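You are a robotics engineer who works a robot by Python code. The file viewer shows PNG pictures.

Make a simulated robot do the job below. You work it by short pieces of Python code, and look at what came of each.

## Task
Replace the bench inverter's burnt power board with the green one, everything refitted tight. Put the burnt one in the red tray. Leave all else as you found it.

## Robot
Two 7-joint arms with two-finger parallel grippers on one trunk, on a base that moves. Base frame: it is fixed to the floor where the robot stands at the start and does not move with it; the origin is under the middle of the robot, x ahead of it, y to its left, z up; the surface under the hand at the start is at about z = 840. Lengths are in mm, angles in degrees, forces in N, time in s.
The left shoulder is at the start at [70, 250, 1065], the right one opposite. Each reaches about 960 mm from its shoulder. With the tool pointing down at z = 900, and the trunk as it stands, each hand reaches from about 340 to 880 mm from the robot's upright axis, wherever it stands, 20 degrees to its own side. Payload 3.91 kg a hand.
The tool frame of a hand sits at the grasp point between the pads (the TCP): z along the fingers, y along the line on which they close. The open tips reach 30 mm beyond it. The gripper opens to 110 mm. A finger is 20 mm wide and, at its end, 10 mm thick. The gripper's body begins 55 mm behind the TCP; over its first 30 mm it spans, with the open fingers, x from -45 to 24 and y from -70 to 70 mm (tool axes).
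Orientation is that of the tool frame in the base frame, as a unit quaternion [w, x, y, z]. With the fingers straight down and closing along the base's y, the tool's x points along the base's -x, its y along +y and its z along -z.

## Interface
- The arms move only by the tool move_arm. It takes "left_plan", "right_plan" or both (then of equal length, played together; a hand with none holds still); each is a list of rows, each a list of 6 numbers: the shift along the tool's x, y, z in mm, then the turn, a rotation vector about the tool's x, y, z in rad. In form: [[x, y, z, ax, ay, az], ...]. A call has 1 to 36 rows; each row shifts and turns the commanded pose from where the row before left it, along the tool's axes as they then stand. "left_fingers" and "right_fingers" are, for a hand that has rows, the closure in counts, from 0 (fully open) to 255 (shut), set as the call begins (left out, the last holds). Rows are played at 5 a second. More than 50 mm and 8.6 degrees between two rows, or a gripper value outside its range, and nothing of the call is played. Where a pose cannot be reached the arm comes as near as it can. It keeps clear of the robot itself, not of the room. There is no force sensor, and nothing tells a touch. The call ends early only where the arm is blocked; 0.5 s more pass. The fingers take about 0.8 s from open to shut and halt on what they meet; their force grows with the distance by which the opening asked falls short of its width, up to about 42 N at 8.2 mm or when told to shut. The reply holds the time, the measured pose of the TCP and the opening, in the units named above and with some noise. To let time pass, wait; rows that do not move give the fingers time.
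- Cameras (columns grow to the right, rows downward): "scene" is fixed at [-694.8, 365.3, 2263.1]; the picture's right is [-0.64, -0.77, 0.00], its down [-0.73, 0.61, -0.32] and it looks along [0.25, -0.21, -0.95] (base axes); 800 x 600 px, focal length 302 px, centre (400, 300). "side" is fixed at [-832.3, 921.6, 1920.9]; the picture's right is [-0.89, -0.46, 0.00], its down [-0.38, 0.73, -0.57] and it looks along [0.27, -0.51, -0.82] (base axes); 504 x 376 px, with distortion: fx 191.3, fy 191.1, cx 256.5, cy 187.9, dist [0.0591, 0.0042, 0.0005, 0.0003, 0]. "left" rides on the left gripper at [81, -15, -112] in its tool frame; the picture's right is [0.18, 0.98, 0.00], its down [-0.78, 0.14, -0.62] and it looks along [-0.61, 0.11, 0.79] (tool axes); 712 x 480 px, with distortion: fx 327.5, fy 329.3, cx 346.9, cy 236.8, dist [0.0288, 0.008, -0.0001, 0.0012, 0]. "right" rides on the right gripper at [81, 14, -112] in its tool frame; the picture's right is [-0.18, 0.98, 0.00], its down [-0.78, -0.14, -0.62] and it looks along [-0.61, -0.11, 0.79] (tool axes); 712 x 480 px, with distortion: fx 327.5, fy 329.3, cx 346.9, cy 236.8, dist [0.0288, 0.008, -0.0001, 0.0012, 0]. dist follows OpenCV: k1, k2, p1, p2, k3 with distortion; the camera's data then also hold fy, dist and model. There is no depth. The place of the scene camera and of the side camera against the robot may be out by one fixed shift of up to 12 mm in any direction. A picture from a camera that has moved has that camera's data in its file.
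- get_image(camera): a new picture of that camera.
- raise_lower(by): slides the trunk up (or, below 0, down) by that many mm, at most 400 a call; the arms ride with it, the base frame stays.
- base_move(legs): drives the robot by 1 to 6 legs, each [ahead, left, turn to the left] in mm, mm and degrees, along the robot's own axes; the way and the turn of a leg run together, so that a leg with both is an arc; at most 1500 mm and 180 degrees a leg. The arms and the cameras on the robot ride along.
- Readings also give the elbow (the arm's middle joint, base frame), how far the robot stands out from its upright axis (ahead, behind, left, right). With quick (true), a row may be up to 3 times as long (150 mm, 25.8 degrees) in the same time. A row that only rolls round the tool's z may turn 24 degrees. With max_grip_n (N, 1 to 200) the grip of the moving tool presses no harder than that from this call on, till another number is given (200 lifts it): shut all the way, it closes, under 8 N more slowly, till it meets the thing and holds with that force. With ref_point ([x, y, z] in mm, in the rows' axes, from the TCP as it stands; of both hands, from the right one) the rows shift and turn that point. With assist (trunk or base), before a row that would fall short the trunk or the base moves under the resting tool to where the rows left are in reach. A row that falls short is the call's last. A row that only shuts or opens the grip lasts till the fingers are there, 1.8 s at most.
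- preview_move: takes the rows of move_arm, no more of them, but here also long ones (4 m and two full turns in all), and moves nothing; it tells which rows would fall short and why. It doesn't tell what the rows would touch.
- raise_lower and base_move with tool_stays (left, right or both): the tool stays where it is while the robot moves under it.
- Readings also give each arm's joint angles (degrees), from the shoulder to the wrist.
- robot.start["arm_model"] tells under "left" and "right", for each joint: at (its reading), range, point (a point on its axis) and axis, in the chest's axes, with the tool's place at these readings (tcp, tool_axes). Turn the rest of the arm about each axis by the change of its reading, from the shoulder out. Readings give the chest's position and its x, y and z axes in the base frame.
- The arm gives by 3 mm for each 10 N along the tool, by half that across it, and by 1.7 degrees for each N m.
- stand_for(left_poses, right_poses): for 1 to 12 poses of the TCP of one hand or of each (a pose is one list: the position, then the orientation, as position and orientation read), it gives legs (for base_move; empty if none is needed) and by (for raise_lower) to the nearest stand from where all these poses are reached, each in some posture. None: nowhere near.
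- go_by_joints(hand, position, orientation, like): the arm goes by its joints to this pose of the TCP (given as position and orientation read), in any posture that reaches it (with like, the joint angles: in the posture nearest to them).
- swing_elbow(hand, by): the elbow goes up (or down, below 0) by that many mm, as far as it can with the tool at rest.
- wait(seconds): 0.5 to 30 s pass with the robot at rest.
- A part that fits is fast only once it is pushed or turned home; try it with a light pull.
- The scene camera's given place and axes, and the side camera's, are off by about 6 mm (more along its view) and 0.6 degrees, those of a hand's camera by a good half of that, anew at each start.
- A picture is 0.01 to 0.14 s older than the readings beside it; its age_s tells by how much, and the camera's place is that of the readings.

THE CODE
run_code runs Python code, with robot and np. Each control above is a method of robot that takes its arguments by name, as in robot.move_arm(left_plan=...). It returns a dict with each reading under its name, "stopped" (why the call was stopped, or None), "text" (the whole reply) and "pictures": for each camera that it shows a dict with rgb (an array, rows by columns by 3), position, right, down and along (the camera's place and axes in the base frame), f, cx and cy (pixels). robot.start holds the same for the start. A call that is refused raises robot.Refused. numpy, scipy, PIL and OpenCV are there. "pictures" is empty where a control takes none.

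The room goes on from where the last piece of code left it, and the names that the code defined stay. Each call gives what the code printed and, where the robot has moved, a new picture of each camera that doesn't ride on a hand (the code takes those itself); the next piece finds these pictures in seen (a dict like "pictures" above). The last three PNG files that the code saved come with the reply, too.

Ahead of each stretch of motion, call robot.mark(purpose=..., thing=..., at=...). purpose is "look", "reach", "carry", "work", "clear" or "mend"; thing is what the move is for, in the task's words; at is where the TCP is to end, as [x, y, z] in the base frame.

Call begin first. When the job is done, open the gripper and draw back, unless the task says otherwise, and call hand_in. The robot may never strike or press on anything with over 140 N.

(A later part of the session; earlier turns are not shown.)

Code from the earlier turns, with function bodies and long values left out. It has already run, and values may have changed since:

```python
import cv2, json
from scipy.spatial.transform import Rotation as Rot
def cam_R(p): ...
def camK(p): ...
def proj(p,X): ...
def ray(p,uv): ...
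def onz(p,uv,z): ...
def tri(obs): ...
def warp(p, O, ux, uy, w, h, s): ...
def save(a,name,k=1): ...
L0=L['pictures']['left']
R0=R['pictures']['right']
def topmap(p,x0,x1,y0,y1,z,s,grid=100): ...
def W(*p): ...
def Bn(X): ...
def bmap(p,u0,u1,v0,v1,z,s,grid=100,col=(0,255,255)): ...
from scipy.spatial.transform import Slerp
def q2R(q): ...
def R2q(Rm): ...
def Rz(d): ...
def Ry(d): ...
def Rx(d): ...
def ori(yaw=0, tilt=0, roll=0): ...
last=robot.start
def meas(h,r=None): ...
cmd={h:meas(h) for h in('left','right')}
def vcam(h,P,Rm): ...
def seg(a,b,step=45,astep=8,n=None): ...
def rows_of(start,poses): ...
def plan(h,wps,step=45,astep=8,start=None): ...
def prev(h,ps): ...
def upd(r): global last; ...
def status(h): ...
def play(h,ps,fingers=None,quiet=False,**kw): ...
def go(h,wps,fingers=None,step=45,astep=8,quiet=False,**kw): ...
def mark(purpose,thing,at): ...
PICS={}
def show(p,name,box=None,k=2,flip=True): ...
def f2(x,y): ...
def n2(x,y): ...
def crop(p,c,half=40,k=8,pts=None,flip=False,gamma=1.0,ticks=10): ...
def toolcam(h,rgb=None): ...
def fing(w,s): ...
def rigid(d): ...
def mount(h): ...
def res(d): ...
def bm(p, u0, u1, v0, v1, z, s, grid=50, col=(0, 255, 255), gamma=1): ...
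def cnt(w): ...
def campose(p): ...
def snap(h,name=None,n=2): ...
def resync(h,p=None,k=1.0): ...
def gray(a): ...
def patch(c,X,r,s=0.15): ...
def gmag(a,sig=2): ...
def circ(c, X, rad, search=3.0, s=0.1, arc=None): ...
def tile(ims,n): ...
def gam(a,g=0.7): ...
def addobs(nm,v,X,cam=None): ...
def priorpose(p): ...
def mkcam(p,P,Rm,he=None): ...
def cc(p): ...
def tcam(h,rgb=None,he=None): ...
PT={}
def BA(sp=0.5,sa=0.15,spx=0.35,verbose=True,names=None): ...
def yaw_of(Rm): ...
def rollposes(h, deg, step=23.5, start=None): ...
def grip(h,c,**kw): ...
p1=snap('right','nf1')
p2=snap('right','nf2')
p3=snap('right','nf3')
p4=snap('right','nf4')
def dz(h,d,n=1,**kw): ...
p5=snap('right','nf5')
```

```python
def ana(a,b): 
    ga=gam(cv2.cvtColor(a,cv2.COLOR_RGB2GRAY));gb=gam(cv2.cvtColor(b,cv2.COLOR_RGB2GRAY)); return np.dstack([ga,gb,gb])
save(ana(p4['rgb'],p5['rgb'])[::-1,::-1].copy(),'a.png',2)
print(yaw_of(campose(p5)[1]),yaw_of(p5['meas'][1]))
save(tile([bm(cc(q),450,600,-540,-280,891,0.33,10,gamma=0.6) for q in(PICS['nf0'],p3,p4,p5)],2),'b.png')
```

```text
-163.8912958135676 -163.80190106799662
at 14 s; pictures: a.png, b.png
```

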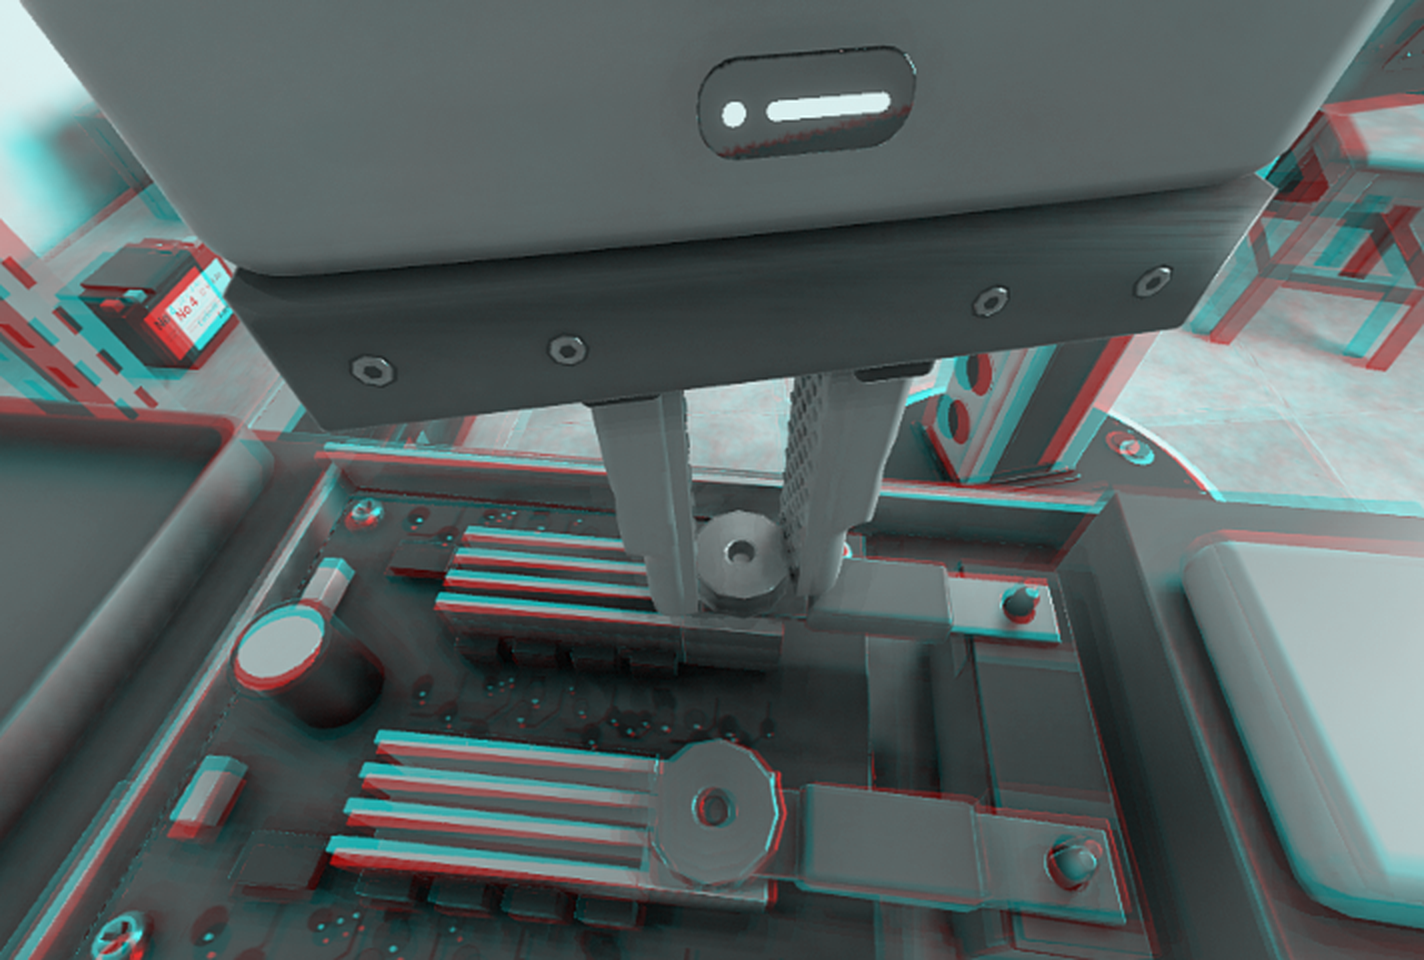

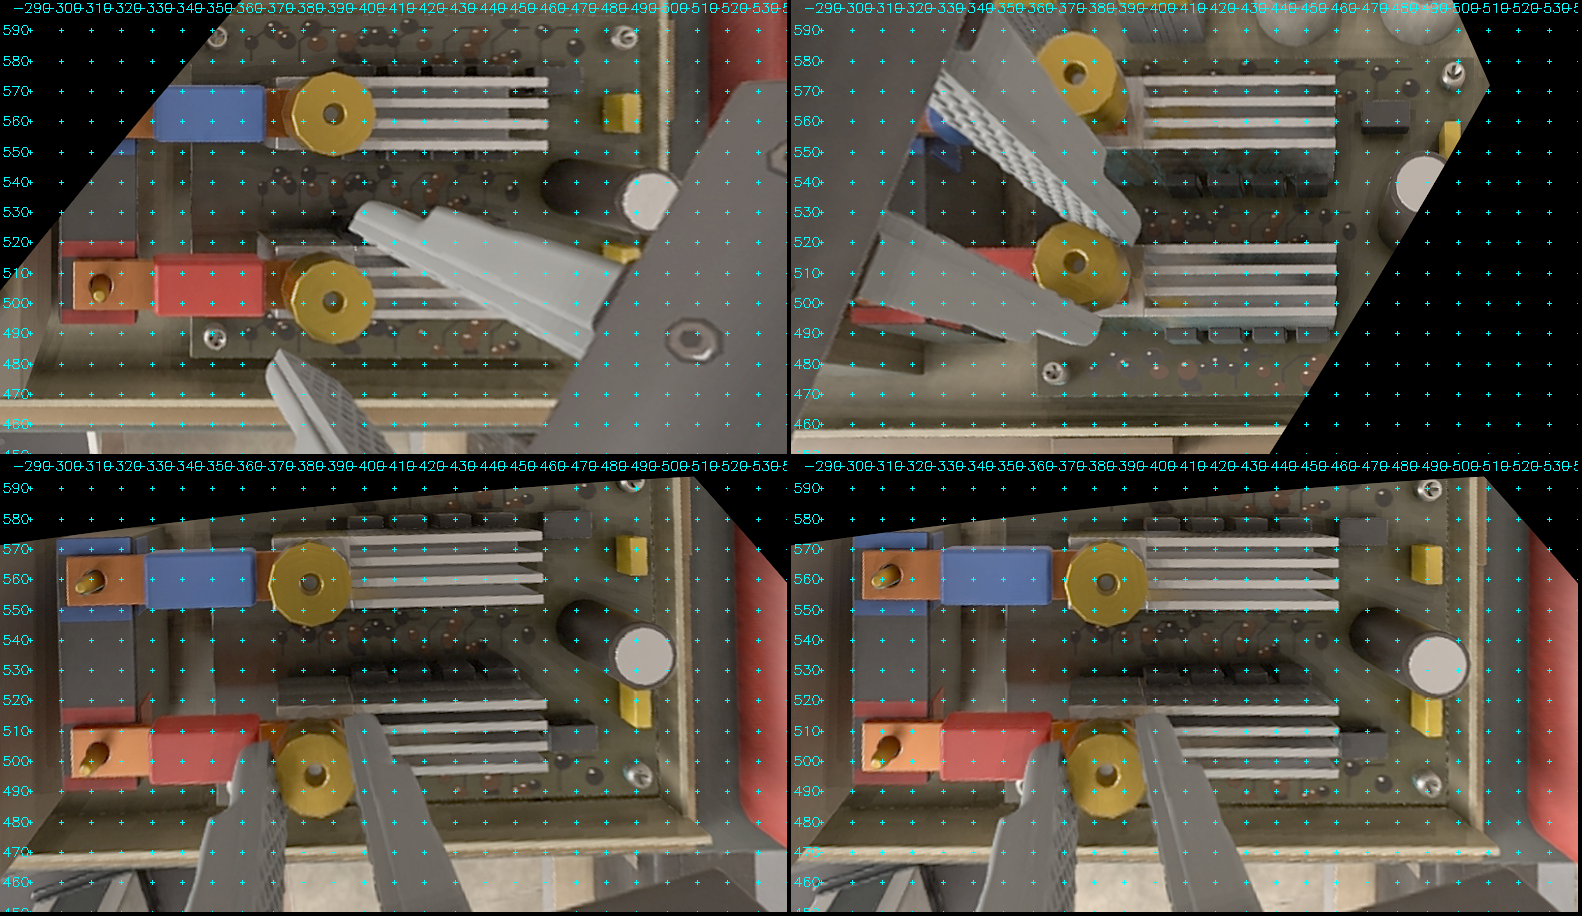

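```python
def hold(h,n=1): return [cmd[h]]*n
def nutstroke(h,deg,zg,open_w=34,pull=4):
    # let go, wind back, grip at height zg, turn by deg, light pull
    P,Rm=cmd[h]; P1=np.array([P[0],P[1],zg])
    play(h,[(P1,Rm)]+rollposes(h,-deg,start=(P1,Rm)),fingers=cnt(open_w),quiet=True)
    grip(h,255,quiet=True); z0=meas(h)[0][2]; w0=last[h+'_gripper_width']
    ps=rollposes(h,deg)
    if pull: ps+=[(ps[-1][0]+[0,0,pull],ps[-1][1])]*2
    play(h,ps); print('grip z',z0,'w',w0,'rise',meas(h)[0][2]-z0)
nutstroke('right',320,931.5)
p6=snap('right','nf6'); print(campose(p6)[0],p6['age_s'])
save(tile([gam(crop(q,(345,180),(110,80),4,ticks=0)[::-1,::-1]) for q in(p5,p6)],2),'a.png')
```

```text
right t 21.9 pos [ 507.  -382.5  931.9] err [-0.2  0.1 -3.6] aerr [-0.   0.1  0.2] w 22.1 j [40.0, 105.2, -38.2, 123.2, 101.0, -85.9, -155.9] elb [ 207.7 -604.3 1144.5]
grip z 931.3 w 22.5 rise 0.6000000000000227
[ 506.7 -383.3  931.5] 0.122
at 22 s; pictures: scene, side, a.png
```

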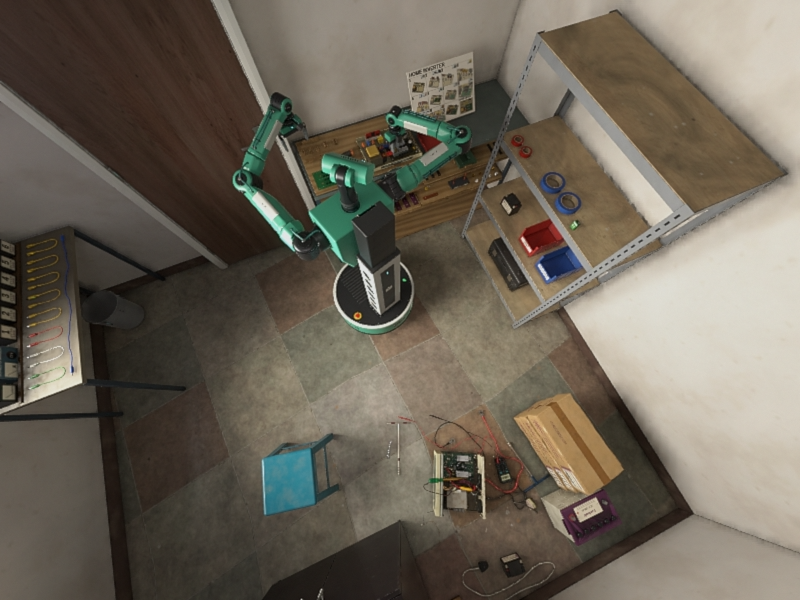

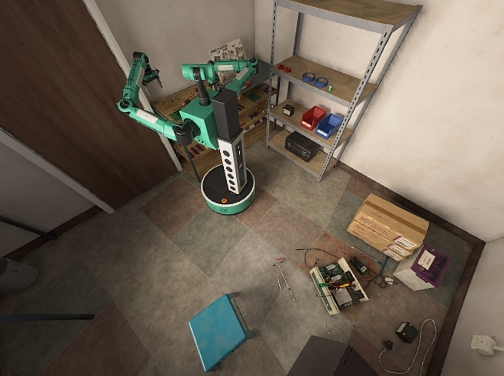

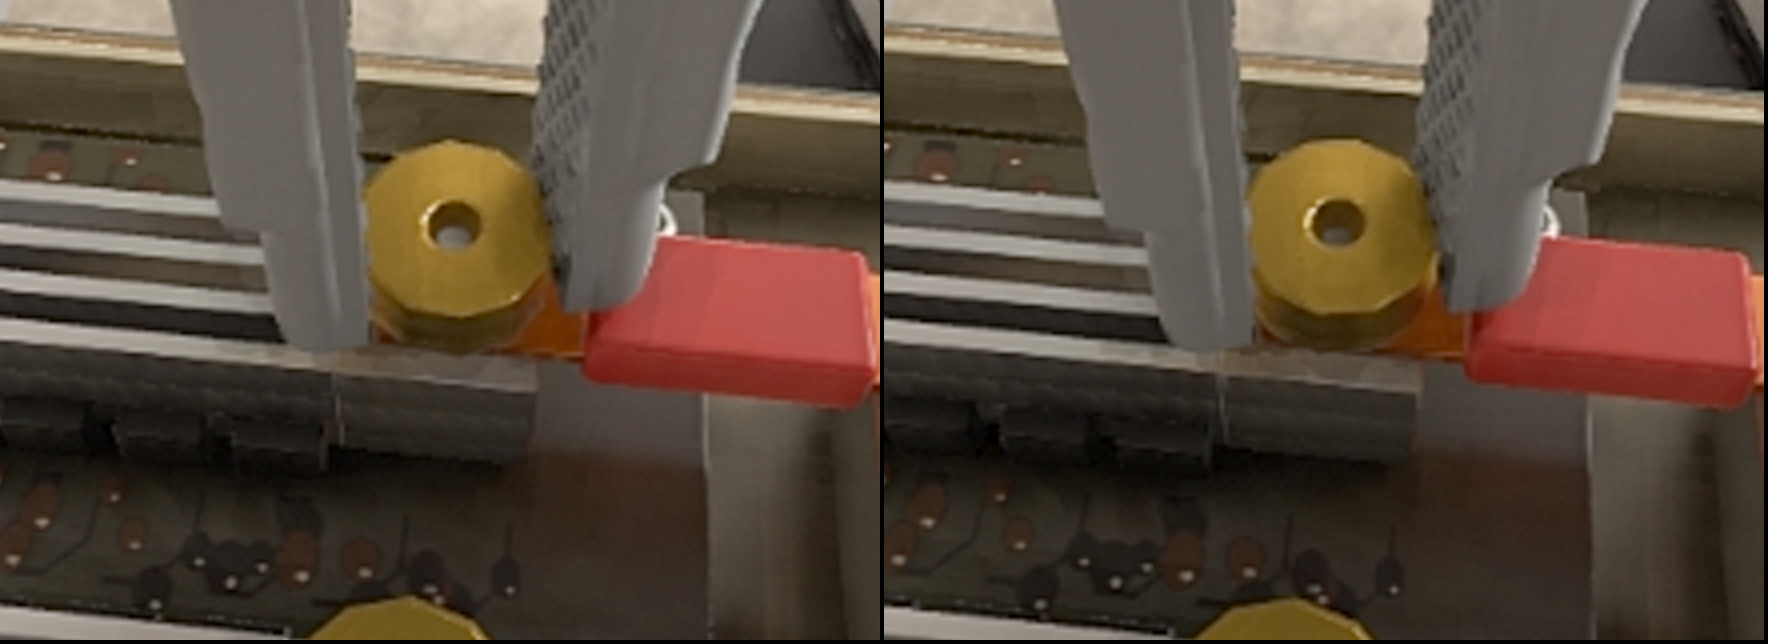

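```python
def nutstroke(h,deg,zg,open_w=34,pull=4):
    P,Rm=cmd[h]; P1=np.array([P[0],P[1],zg])
    play(h,[(P1,Rm)]+rollposes(h,-deg,start=(P1,Rm)),fingers=cnt(open_w),quiet=True)
    grip(h,255,quiet=True); z0=meas(h)[0][2]; w0=last[h+'_gripper_width']
    ps=rollposes(h,deg)
    if pull: ps+=[(ps[-1][0]+[0,0,pull],ps[-1][1])]*2
    play(h,ps); rise=meas(h)[0][2]-z0; print('grip z',z0,'w',w0,'rise',round(rise,1))
    return rise
vis=[]; nF_strokes=2
for k in range(3):
    rise=nutstroke('right',320,932.2+0.7*k); nF_strokes+=1
    q=snap('right','nf%d'%(7+k)); print(campose(q)[0]); vis.append(gam(crop(q,(345,180),(70,60),4,ticks=0)[::-1,::-1]))
    if rise>2.6: break
save(tile(vis,3),'a.png')
```

```text
right t 30.0 pos [ 506.7 -381.8  932.2] err [-0.5  0.9 -4. ] aerr [-0.   0.   0.3] w 22.4 j [40.5, 105.2, -38.7, 123.4, 100.9, -85.9, -155.8] elb [ 210.2 -607.4 1149.9]
grip z 931.7 w 22.7 rise 0.5
[ 506.3 -383.2  931.9]
right t 37.3 pos [ 506.7 -382.7  933.6] err [-0.4 -0.1 -3.3] aerr [ 0.2  0.1 -0.3] w 22.2 j [40.6, 105.2, -38.5, 123.3, 101.2, -86.2, -155.5] elb [ 208.6 -604.9 1147.2]
grip z 933.4 w 22.8 rise 0.2
[ 507.  -381.9  933.5]
right t 45.0 pos [ 505.2 -381.5  936.9] err [-2.   1.1 -0.7] aerr [-0.   0.   0.1] w 21.9 j [41.1, 105.0, -38.1, 123.2, 101.3, -87.1, -155.7] elb [ 210.3 -605.7 1144.2]
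grip z 933.2 w 22.4 rise 3.7
[ 505.1 -381.8  936.6]
at 45 s; pictures: scene, side, a.png
```

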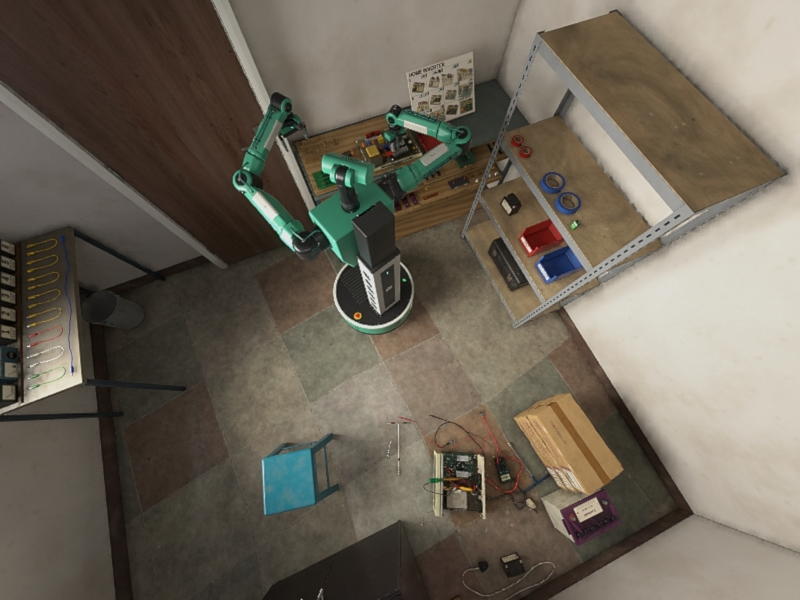

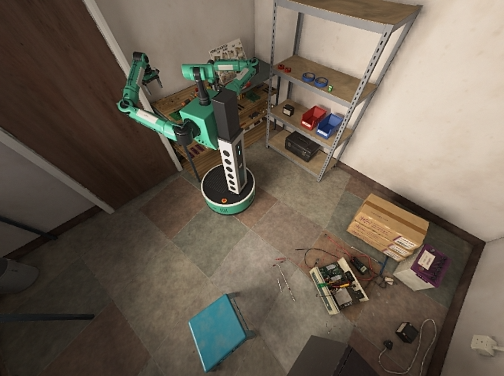

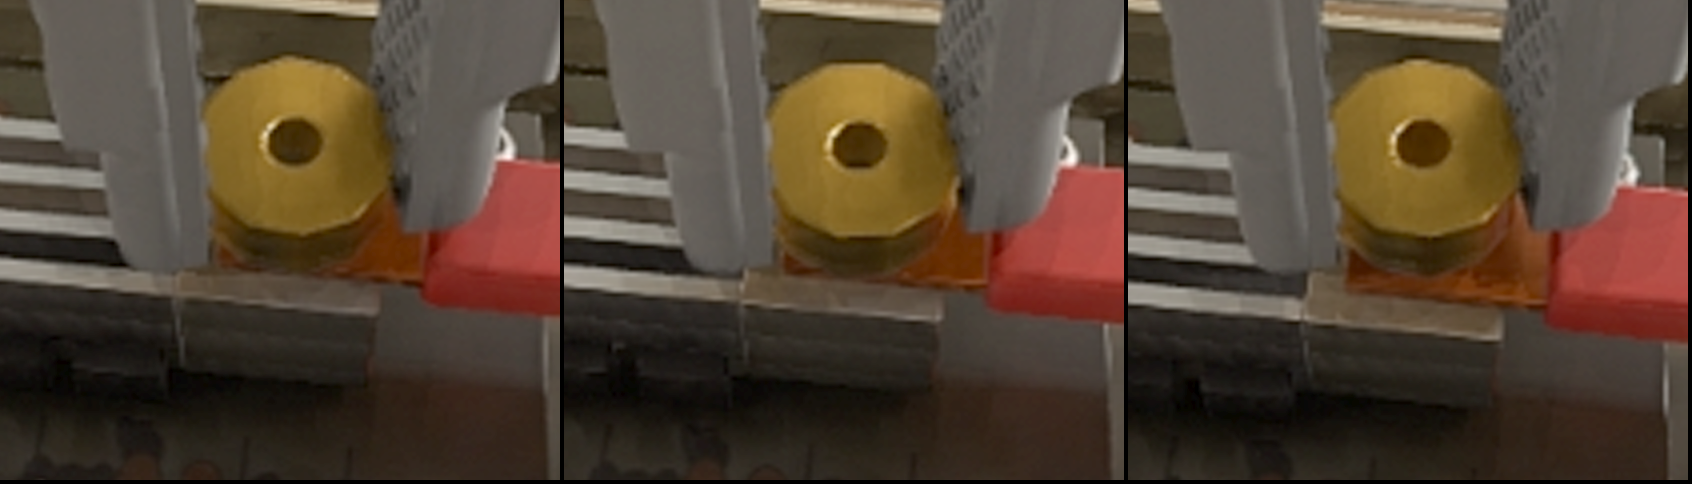

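```python
def flowpath(start,pts,oris=None,r=30,step=45,astep=8.3,ease=(1,1)):
    """polyline with rounded corners; oris: list of (index_float, R) key orientations along the waypoints (0=start)"""
    P=[np.array(start[0],float)]+[np.array(p,float) for p in pts]
    d=[np.linalg.norm(P[i+1]-P[i]) for i in range(len(P)-1)]
    dense=[];idx=[]
    def line(a,b,ia,ib):
        n=max(2,int(np.linalg.norm(b-a)/0.5),int(abs(ib-ia)*400))
        for t in np.linspace(0,1,n,endpoint=False): dense.append(a+(b-a)*t); idx.append(ia+(ib-ia)*t)
    cur=P[0];ic=0.
    for i in range(1,len(P)-1):
        ri=r[i-1] if hasattr(r,'__len__') else r
        ra=min(ri,d[i-1]*0.5); rb=min(ri,d[i]*0.5)
        a=P[i]+(P[i-1]-P[i])*ra/max(d[i-1],1e-6); b=P[i]+(P[i+1]-P[i])*rb/max(d[i],1e-6); ia=i-ra/max(d[i-1],1e-6); ib=i+rb/max(d[i],1e-6)
        line(cur,a,ic,ia)
        for t in np.linspace(0,1,max(200,int((ib-ia)*400)),endpoint=False): dense.append((1-t)**2*a+2*t*(1-t)*P[i]+t*t*b); idx.append(ia+(ib-ia)*t)
        cur=b;ic=ib
    line(cur,P[-1],ic,len(P)-1); dense.append(P[-1]); idx.append(len(P)-1)
    dense=np.array(dense); idx=np.array(idx)
    keys=[(0.,start[1])]+list(oris or [])
    if keys[-1][0]<len(P)-1: keys.append((len(P)-1,keys[-1][1]))
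    s=np.r_[0,np.cumsum(np.linalg.norm(np.diff(dense,axis=0),axis=1))]+idx*1e-3
    ks=[np.interp(k[0],idx,s) for k in keys]
    Rs=Slerp(ks,Rot.from_matrix(np.array([k[1] for k in keys])))(np.clip(s,ks[0],ks[-1]))
    da=np.degrees((Rs[:-1].inv()*Rs[1:]).magnitude()); ds=np.diff(s); sm=(s[1:]+s[:-1])/2
    lim=np.full(len(ds),float(step))
    if ease[0]: lim=np.minimum(lim,8+np.sqrt(sm*22))
    if ease[1]: lim=np.minimum(lim,4+np.sqrt((s[-1]-sm)*14))
    c=np.r_[0,np.cumsum(np.maximum(ds/lim,da/astep))]; n=max(1,int(np.ceil(c[-1])))
    ii=[min(len(c)-1,int(np.searchsorted(c,c[-1]*k/n-1e-9))) for k in range(1,n+1)]; ii[-1]=len(c)-1
    return [(dense[i],Rs[i].as_matrix()) for i in ii]
YAW={'right':196.,'left':17.}
def yawkeys(y0,y1,i0,i1,start_R=None):
    n=max(1,int(np.ceil(abs(y1-y0)/90)))
    return [(i0+(i1-i0)*k/n,ori(y0+(y1-y0)*k/n)) for k in range(0 if i0>0 else 1,n+1)]
def fly(h,pts,yaw=None,span=None,r=30,fingers=None,settle=1,step=45,quiet=False,**kw):
    ok=None
    if yaw is not None:
        i0,i1=span or (0,len(pts)); ok=yawkeys(YAW[h],yaw,i0,i1)
    ps=flowpath(cmd[h],pts,ok,r,step); ps+=[ps[-1]]*settle
    r_=play(h,ps,fingers,quiet,**kw)
    if yaw is not None: YAW[h]=yaw
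    return r_
print(yaw_of(cmd['right'][1]))
PARK={'nutF':np.array([572,-105.]),'nutB':np.array([572,-170.])}
mark('carry','front thumb nut',[*PARK['nutF'],905])
P=cmd['right'][0]
dz('right',22,3); play('right',hold('right'),quiet=True)
q=snap('right','nf_up'); print(campose(q)[0])
show(q,'a.png',(150,40,560,300),3.5)
resync('right',q,0.8)
P=cmd['right'][0]
fly('right',[[P[0],P[1],990],[*PARK['nutF'],990],[*PARK['nutF'],915]],yaw=0,span=(0.3,2.6))
q=snap('right','nf_park'); print(campose(q)[0]); show(q,'b.png')
```

```text
-163.99999999999997
right t 46.0 pos [ 505.8 -381.9  959.1] err [-1.4  0.7 -0.5] aerr [-0.  0. -0.] w 21.9 j [41.9, 104.9, -35.2, 122.6, 103.2, -90.5, -155.7] elb [ 207.3 -605.5 1146.3]
[ 505.5 -382.7  959.7]
right t 52.6 pos [ 572.9 -106.8  914.1] err [ 0.9 -1.8 -0.9] aerr [ 0.1 -0.1  0.1] w 21.9 j [84.0, 56.0, -76.0, 115.6, 90.7, -99.4, 76.2] elb [ 461.3 -456.8 1045.5]
[ 574.8 -106.3  915.3]
at 53 s; pictures: scene, side, a.png, b.png
```

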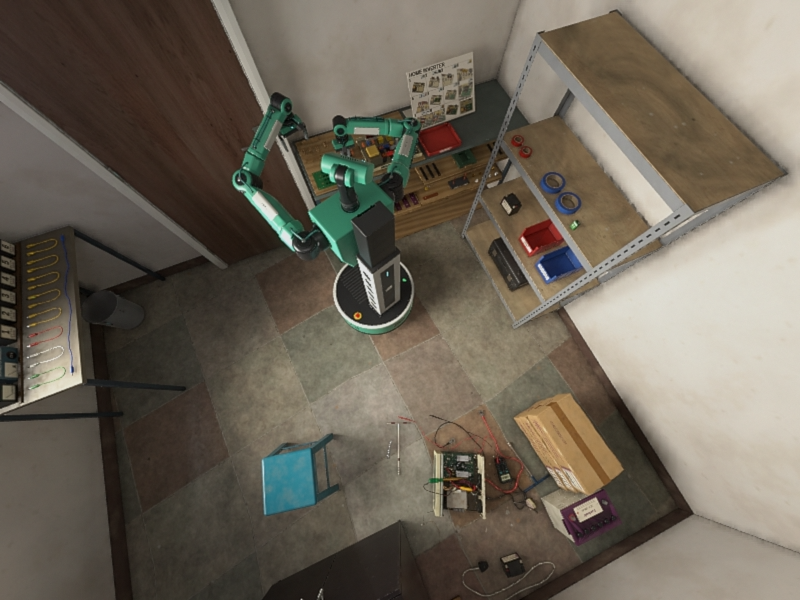

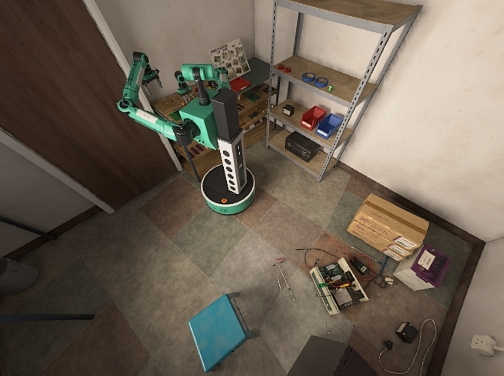

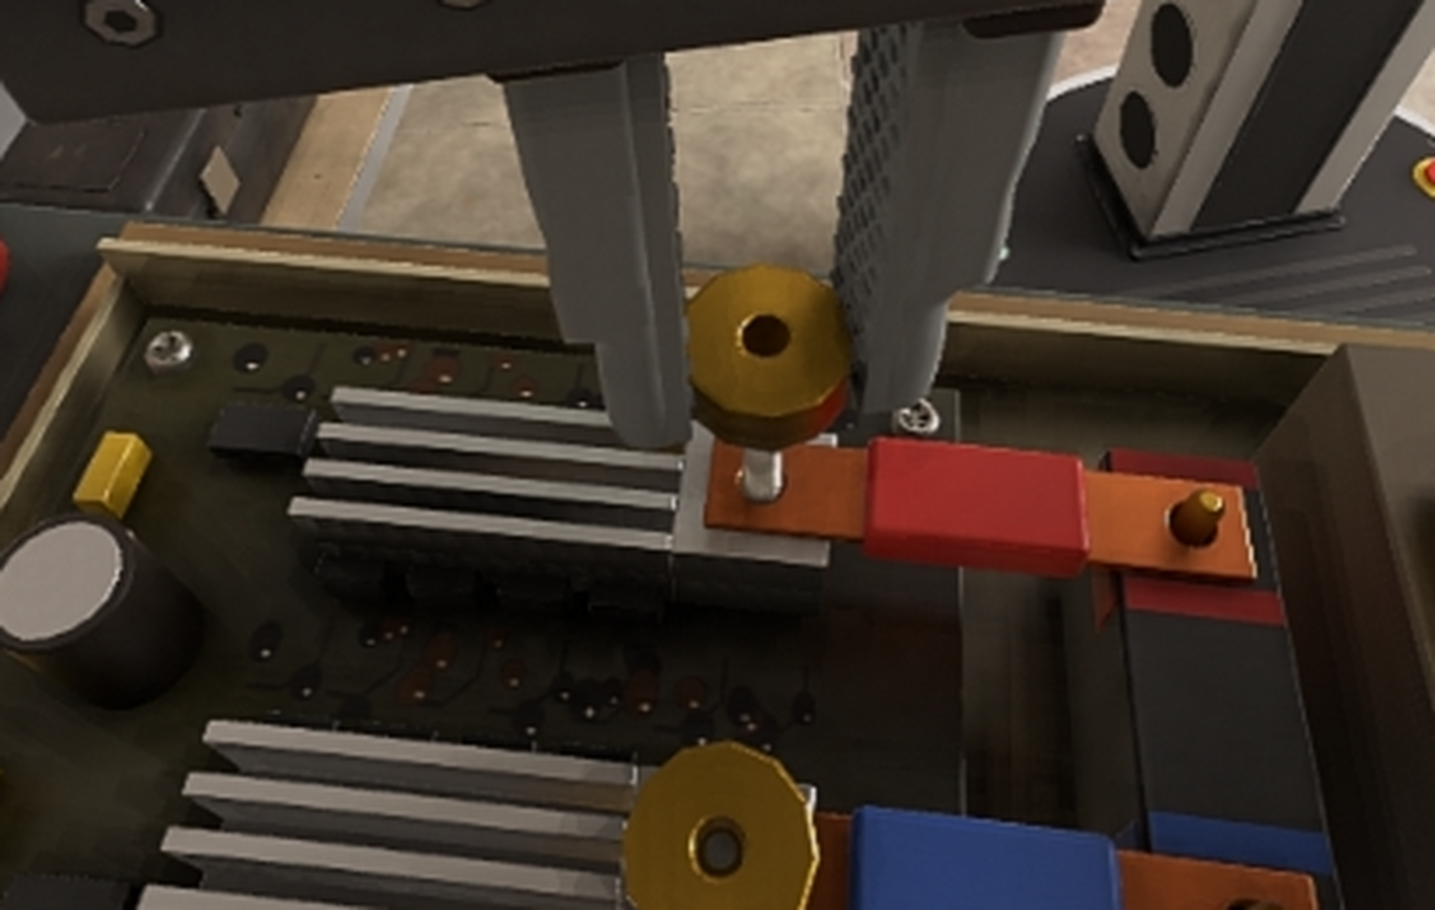

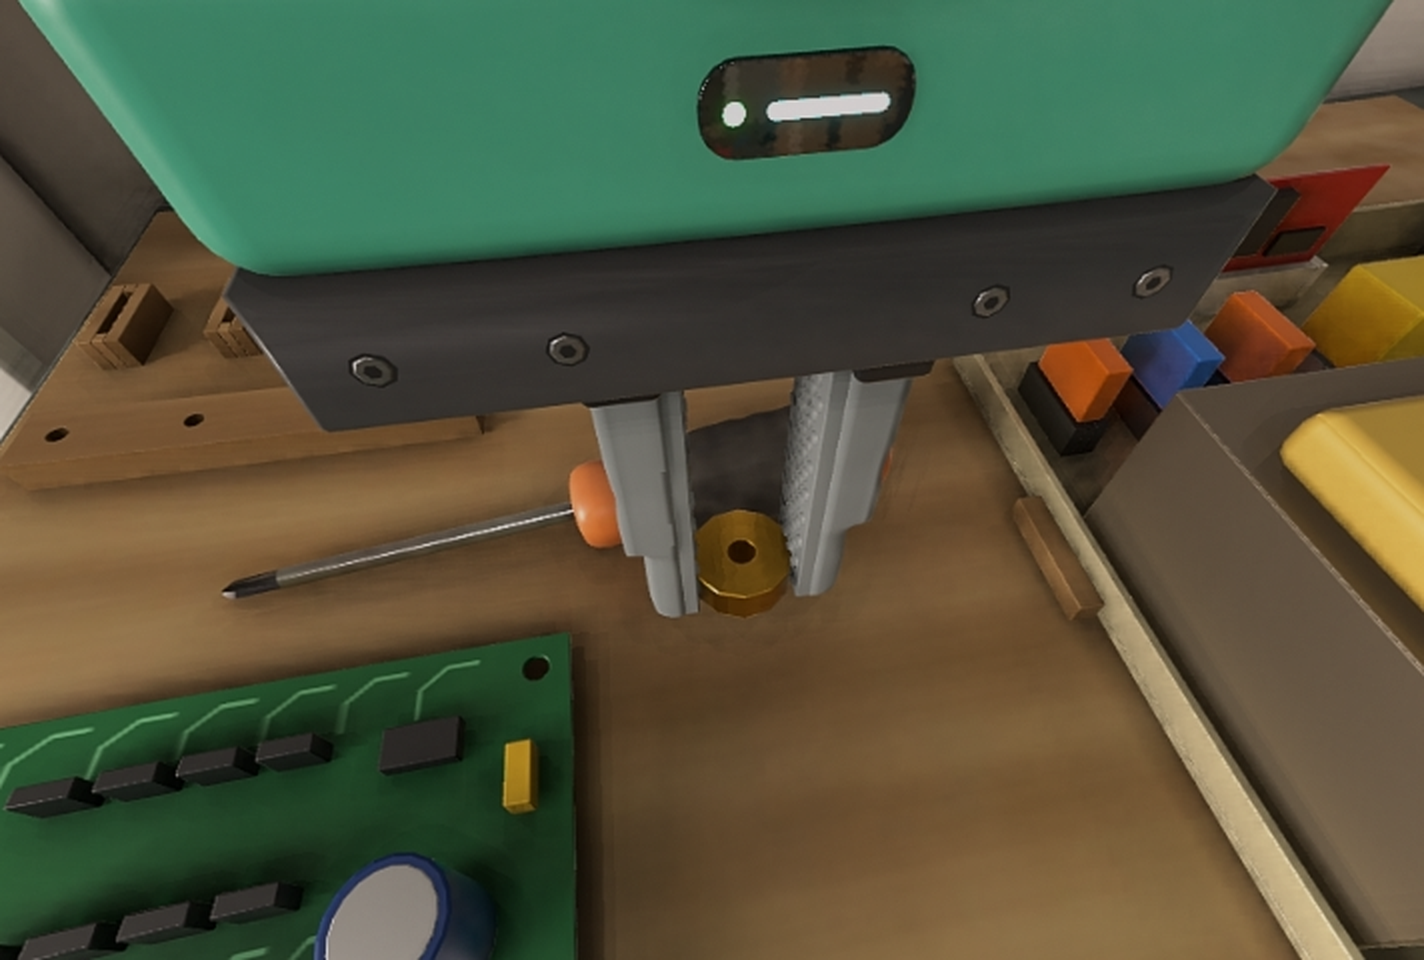

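```python
q=PICS['nf_park']
print('wood corner',tri([(cc(R0),n2(461,566)),(cc(PICS['sheet'] if 'meas' in PICS['sheet'] else dict(PICS['sheet'],meas=campose(PICS['sheet']))),f2(342,776))]))
print('holder hole',tri([(cc(q),f2(57,435)),(cc(L0),n2(501,289))]))
print('holder hole',tri([(cc(q),f2(194,420)),(cc(L0),n2(429,256))]),tri([(cc(q),f2(194,420)),(cc(R0),n2(1396,470))]))
print('holder foot',tri([(cc(q),f2(483,433)),(cc(R0),n2(1284,466))]))
print('green corner',tri([(cc(q),f2(570,633)),(cc(R0),n2(1396,293))]))
print('trafo',tri([(cc(q),f2(1180,392)),(cc(R0),n2(1112,326))]))
tc=tcam('right')
Y,rr=circ(dict(tc,rgb=q['rgb']),np.array([0,0,22.]),12.3,2); print(Y,rr)
ring=lambda c,r,z: np.array([[c[0]+r*np.cos(a),c[1]+r*np.sin(a),z] for a in np.radians(np.arange(-60,61,15))])
save(crop(q,(342,190),(45,40),12,proj(tc,np.vstack([ring(Y,12.3,z) for z in(22,32,37)])),gamma=0.6),'a.png')
```

```text
wood corner (array([ 845.3, -545.9,  846.6]), [1.33, 1.33])
holder hole (array([649.7,  66.6, 892.3]), [5.2, 5.2])
holder hole (array([647.5,  31.1, 895.3]), [6.04, 6.04]) (array([705.2,  83.3, 827. ]), [9.01, 9.01])
holder foot (array([688.8, -20.8, 837.1]), [6.89, 6.89])
green corner (array([577. , -59.8, 860.5]), [0.11, 0.11])
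trafo (array([ 589.8, -220.7,  909.4]), [0.83, 0.83])
[-0.1  0.2 22. ] 12.265985568340765
at 53 s; pictures: a.png
```

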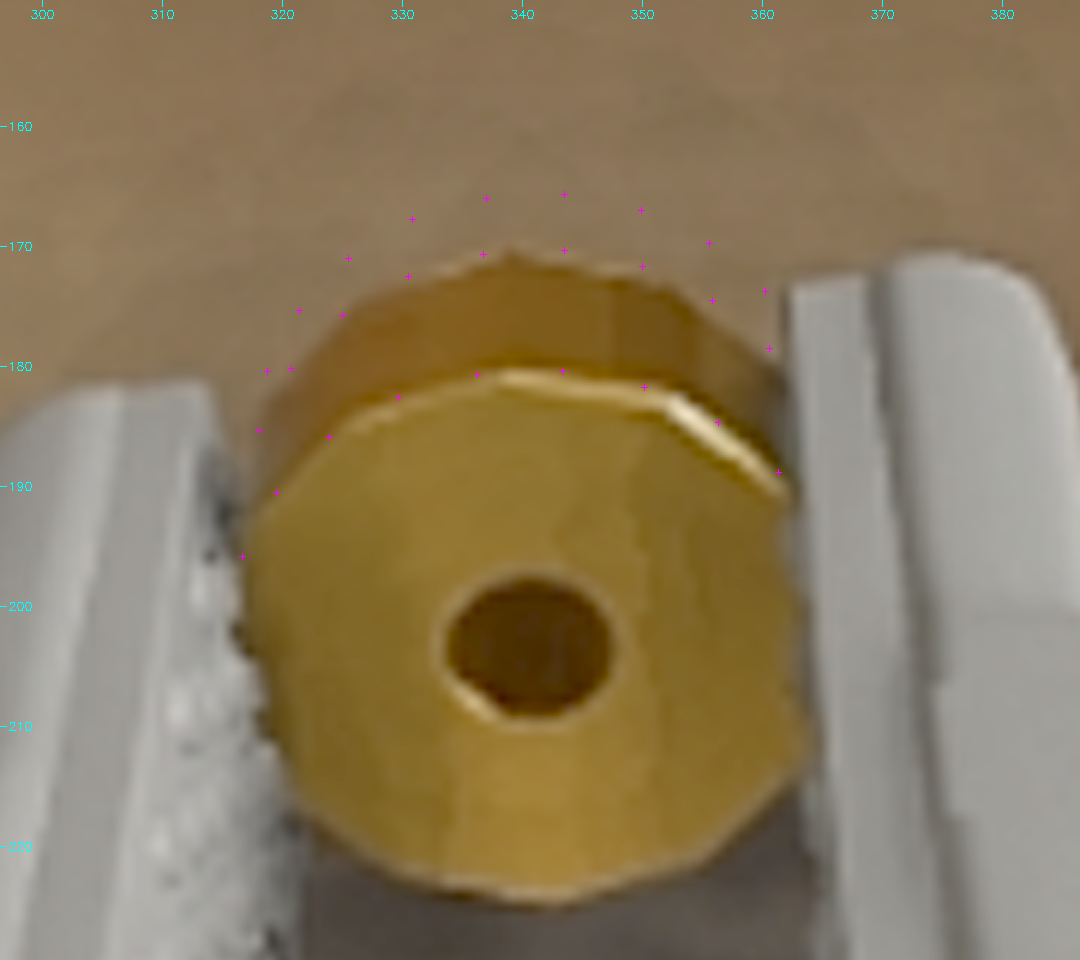

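```python
resync('right',q,0.8)
P=cmd['right'][0]
fly('right',[[P[0],P[1],881]])
q=snap('right','nf_down'); print(campose(q)[0]); show(q,'b.png')
```

```text
right t 53.6 pos [ 571.9 -104.7  885.1] err [-1.6  1.6  4.1] aerr [ 0.2 -0.1 -0.1] w 21.9 j [81.0, 56.3, -77.2, 116.0, 87.4, -96.6, 75.9] elb [ 458.2 -457.7 1031.7]
[ 572.8 -105.7  884.9]
at 54 s; pictures: scene, side, b.png
```

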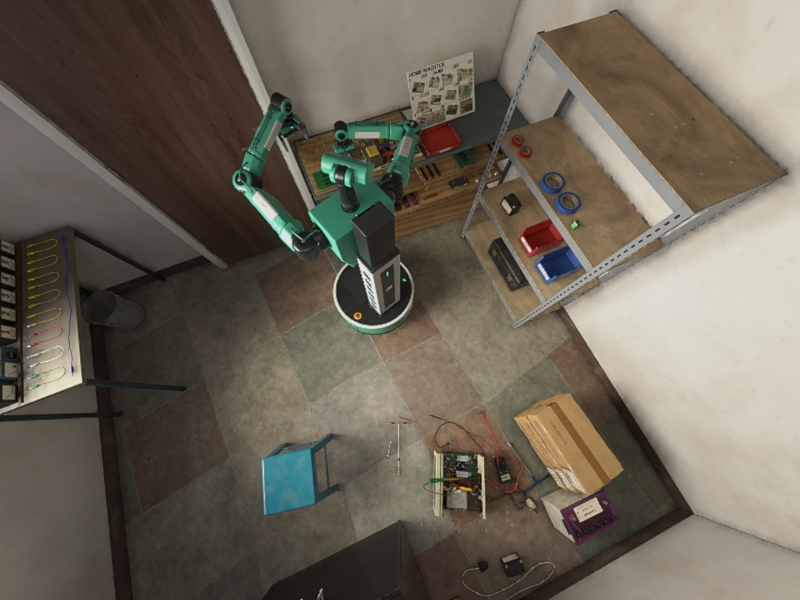

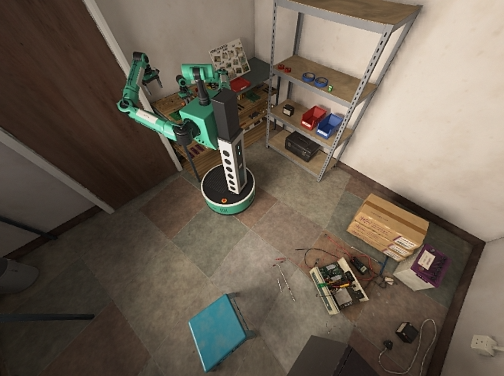

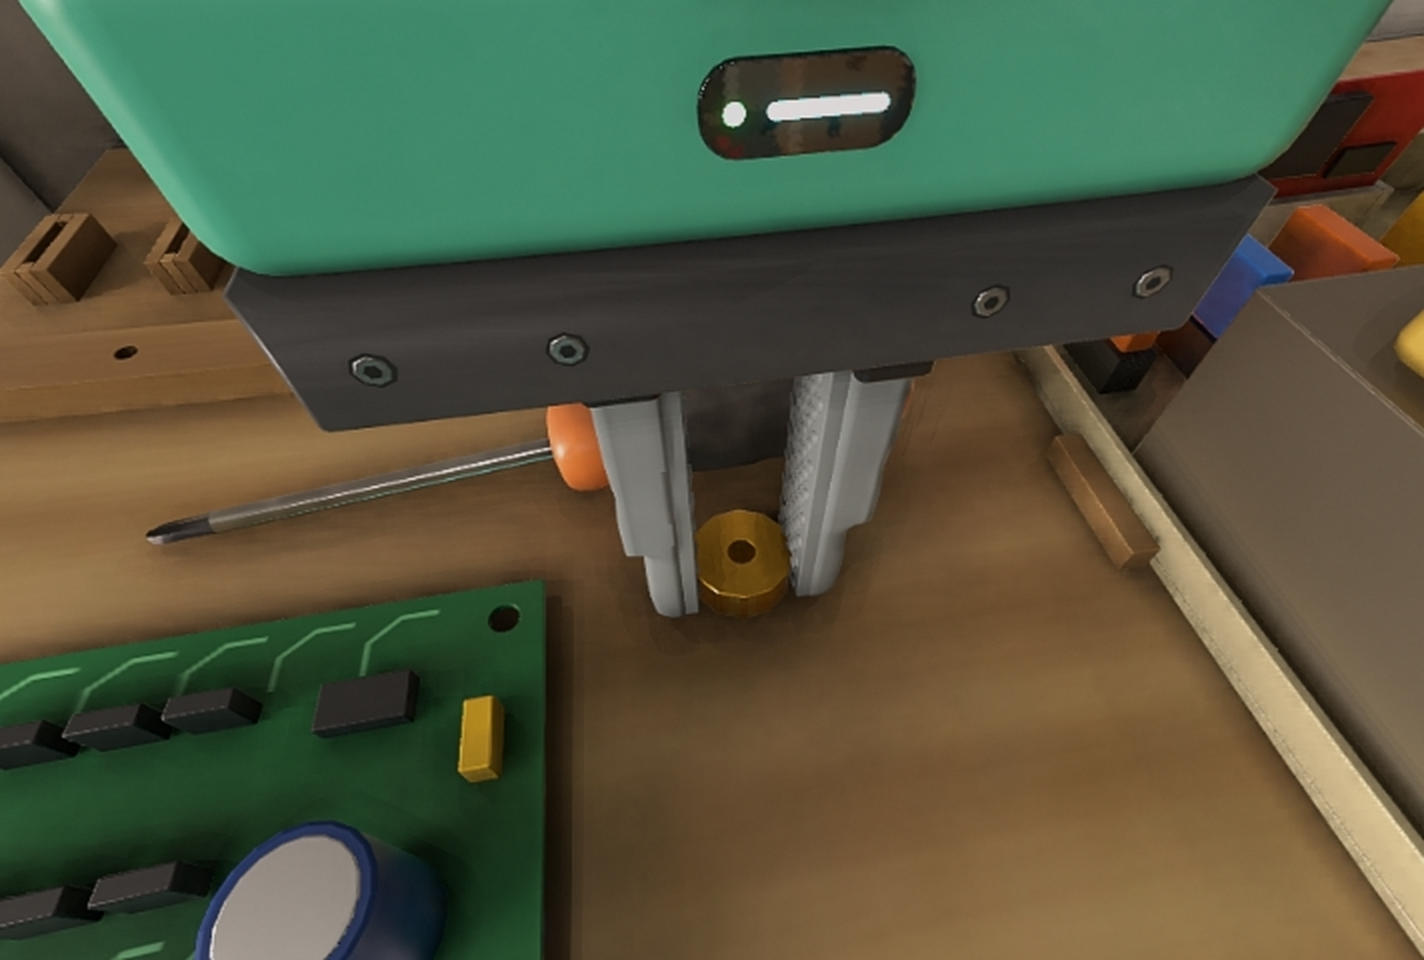

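```python
PARKED={'nutF':(meas('right')[0].copy(),0)}
mark('clear','front thumb nut',[*PARK['nutF'],885])
dz('right',3.5,fingers=cnt(37),quiet=True)
mark('reach','back thumb nut',[*PT['nutB'][:2],946])
P=cmd['right'][0]
fly('right',[[P[0],P[1],985],[*PT['nutB'][:2],985],[*PT['nutB'][:2],946]],yaw=-124,span=(0.3,2.7))
q=snap('right','nb0'); print(campose(q)[0]); show(q,'a.png')
tc=tcam('right',q['rgb']); Y,rr=circ(tc,np.array([0,0,q['meas'][0][2]-908.5]),12.3,4); print(Y,rr)
```

```text
right t 58.3 pos [ 560.8 -382.3  945.7] err [-2.   0.5 -0.3] aerr [ 0.   0.  -0.1] w 37.3 j [83.0, 91.6, -71.6, 113.9, 94.6, -100.1, 163.9] elb [ 266.3 -597.8 1075. ]
[ 561.7 -380.8  946.5]
[ 0.8  0.7 37.2] 12.200510917712126
at 58 s; pictures: scene, side, a.png
```

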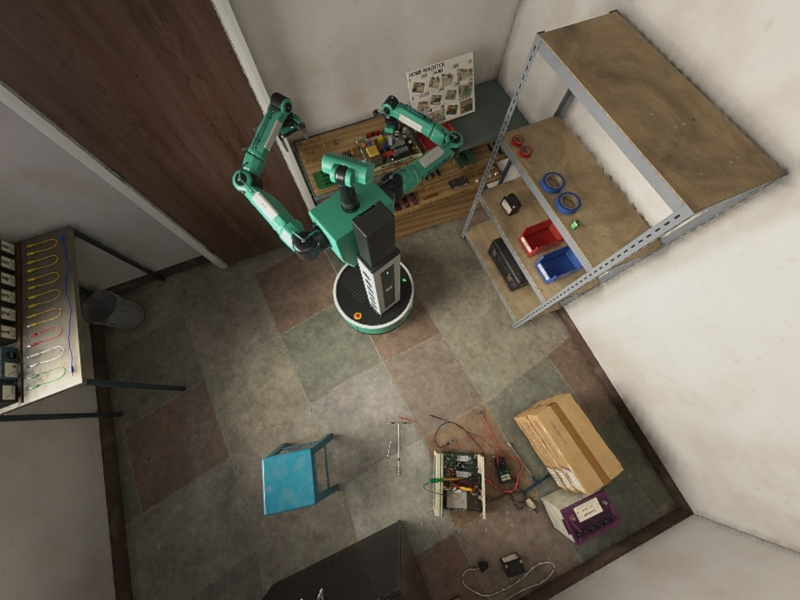

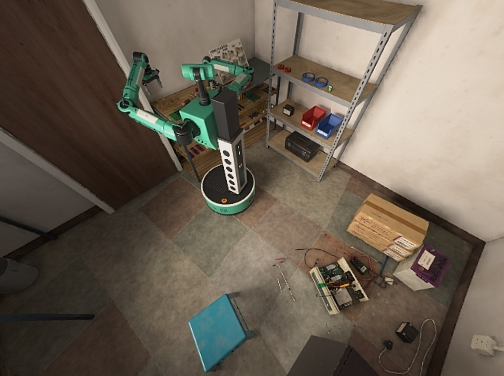

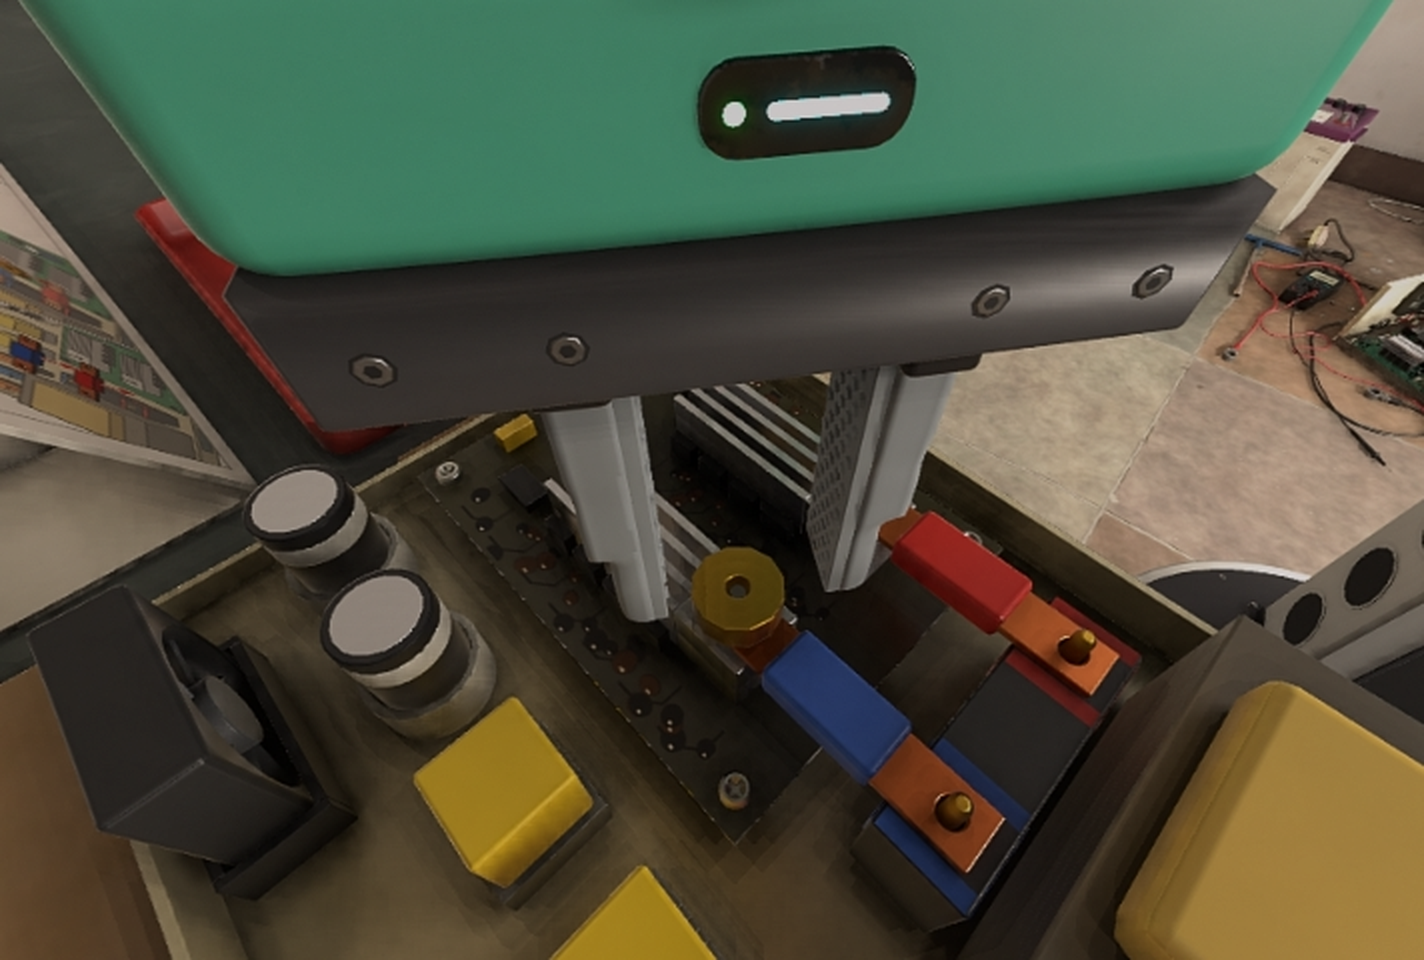

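```python
def toolshift(h,x,y): 
    P,Rm=cmd[h]; return P+Rm@np.array([x,y,0])
resync('right',q,0.8)
P=toolshift('right',0.8,0.7); print(P)
fly('right',[[P[0],P[1],930.5]],yaw=-124,settle=0)
mark('work','back thumb nut',cmd['right'][0])
grip('right',255)
play('right',rollposes('right',320)); YAW['right']=196
for k in range(4):
    rise=nutstroke('right',320,931.2+0.7*k,pull=4 if k==3 else 0)
q=snap('right','nb1'); print(campose(q)[0]); show(q,'a.png',(150,40,560,300),3.5)
```

```text
[ 562.5 -381.5  946.1]
right t 59.0 pos [ 563.1 -382.   930. ] err [ 0.5 -0.5 -0.5] aerr [-0.  -0.2  0. ] w 37.3 j [81.6, 91.8, -72.6, 114.2, 93.7, -97.9, 163.7] elb [ 264.9 -599.3 1071.3]
right t 59.6 pos [ 563.3 -382.1  930.1] err [ 0.8 -0.6 -0.4] aerr [-0.  -0.2  0. ] w 23.2 j [81.5, 91.8, -72.6, 114.2, 93.7, -97.9, 163.6] elb [ 264.9 -599.3 1071.3]
right t 62.9 pos [ 562.5 -383.5  931.6] err [-0.  -2.   1.1] aerr [ 0.1 -0.2  0.2] w 21.9 j [69.4, 91.9, -60.2, 114.0, 94.2, -97.9, -156.7] elb [ 264.7 -596.4 1066.7]
right t 70.6 pos [ 563.6 -382.   934. ] err [ 1.1 -0.5  2.8] aerr [-0.2 -0.3  0.4] w 21.9 j [51.5, 92.2, -42.7, 114.0, 94.5, -97.4, -156.7] elb [ 263.3 -597.5 1075.8]
grip z 930.6 w 22.9 rise 3.4
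right t 78.2 pos [ 562.6 -381.7  933. ] err [ 0.  -0.2  1.1] aerr [-0.  -0.3  0.2] w 22.2 j [40.9, 92.9, -32.1, 113.9, 95.2, -97.0, -156.8] elb [ 262.5 -597.9 1079.5]
grip z 933.2 w 22.8 rise -0.2
right t 85.6 pos [ 564.3 -382.2  933.4] err [ 1.8 -0.7  0.8] aerr [-0.3  0.   0.2] w 22.3 j [34.8, 93.1, -26.2, 113.9, 95.5, -96.8, -156.6] elb [ 264.4 -600.4 1079.8]
grip z 932.3 w 22.6 rise 1.1
right t 93.3 pos [ 563.7 -382.1  936.9] err [ 1.2 -0.6 -0.4] aerr [-0.1  0.1  0.4] w 22.3 j [32.5, 93.1, -23.1, 113.7, 96.0, -97.8, -156.7] elb [ 261.  -597.1 1077. ]
grip z 933.7 w 22.7 rise 3.2
[ 562.9 -381.8  937.4]
at 93 s; pictures: scene, side, a.png
```

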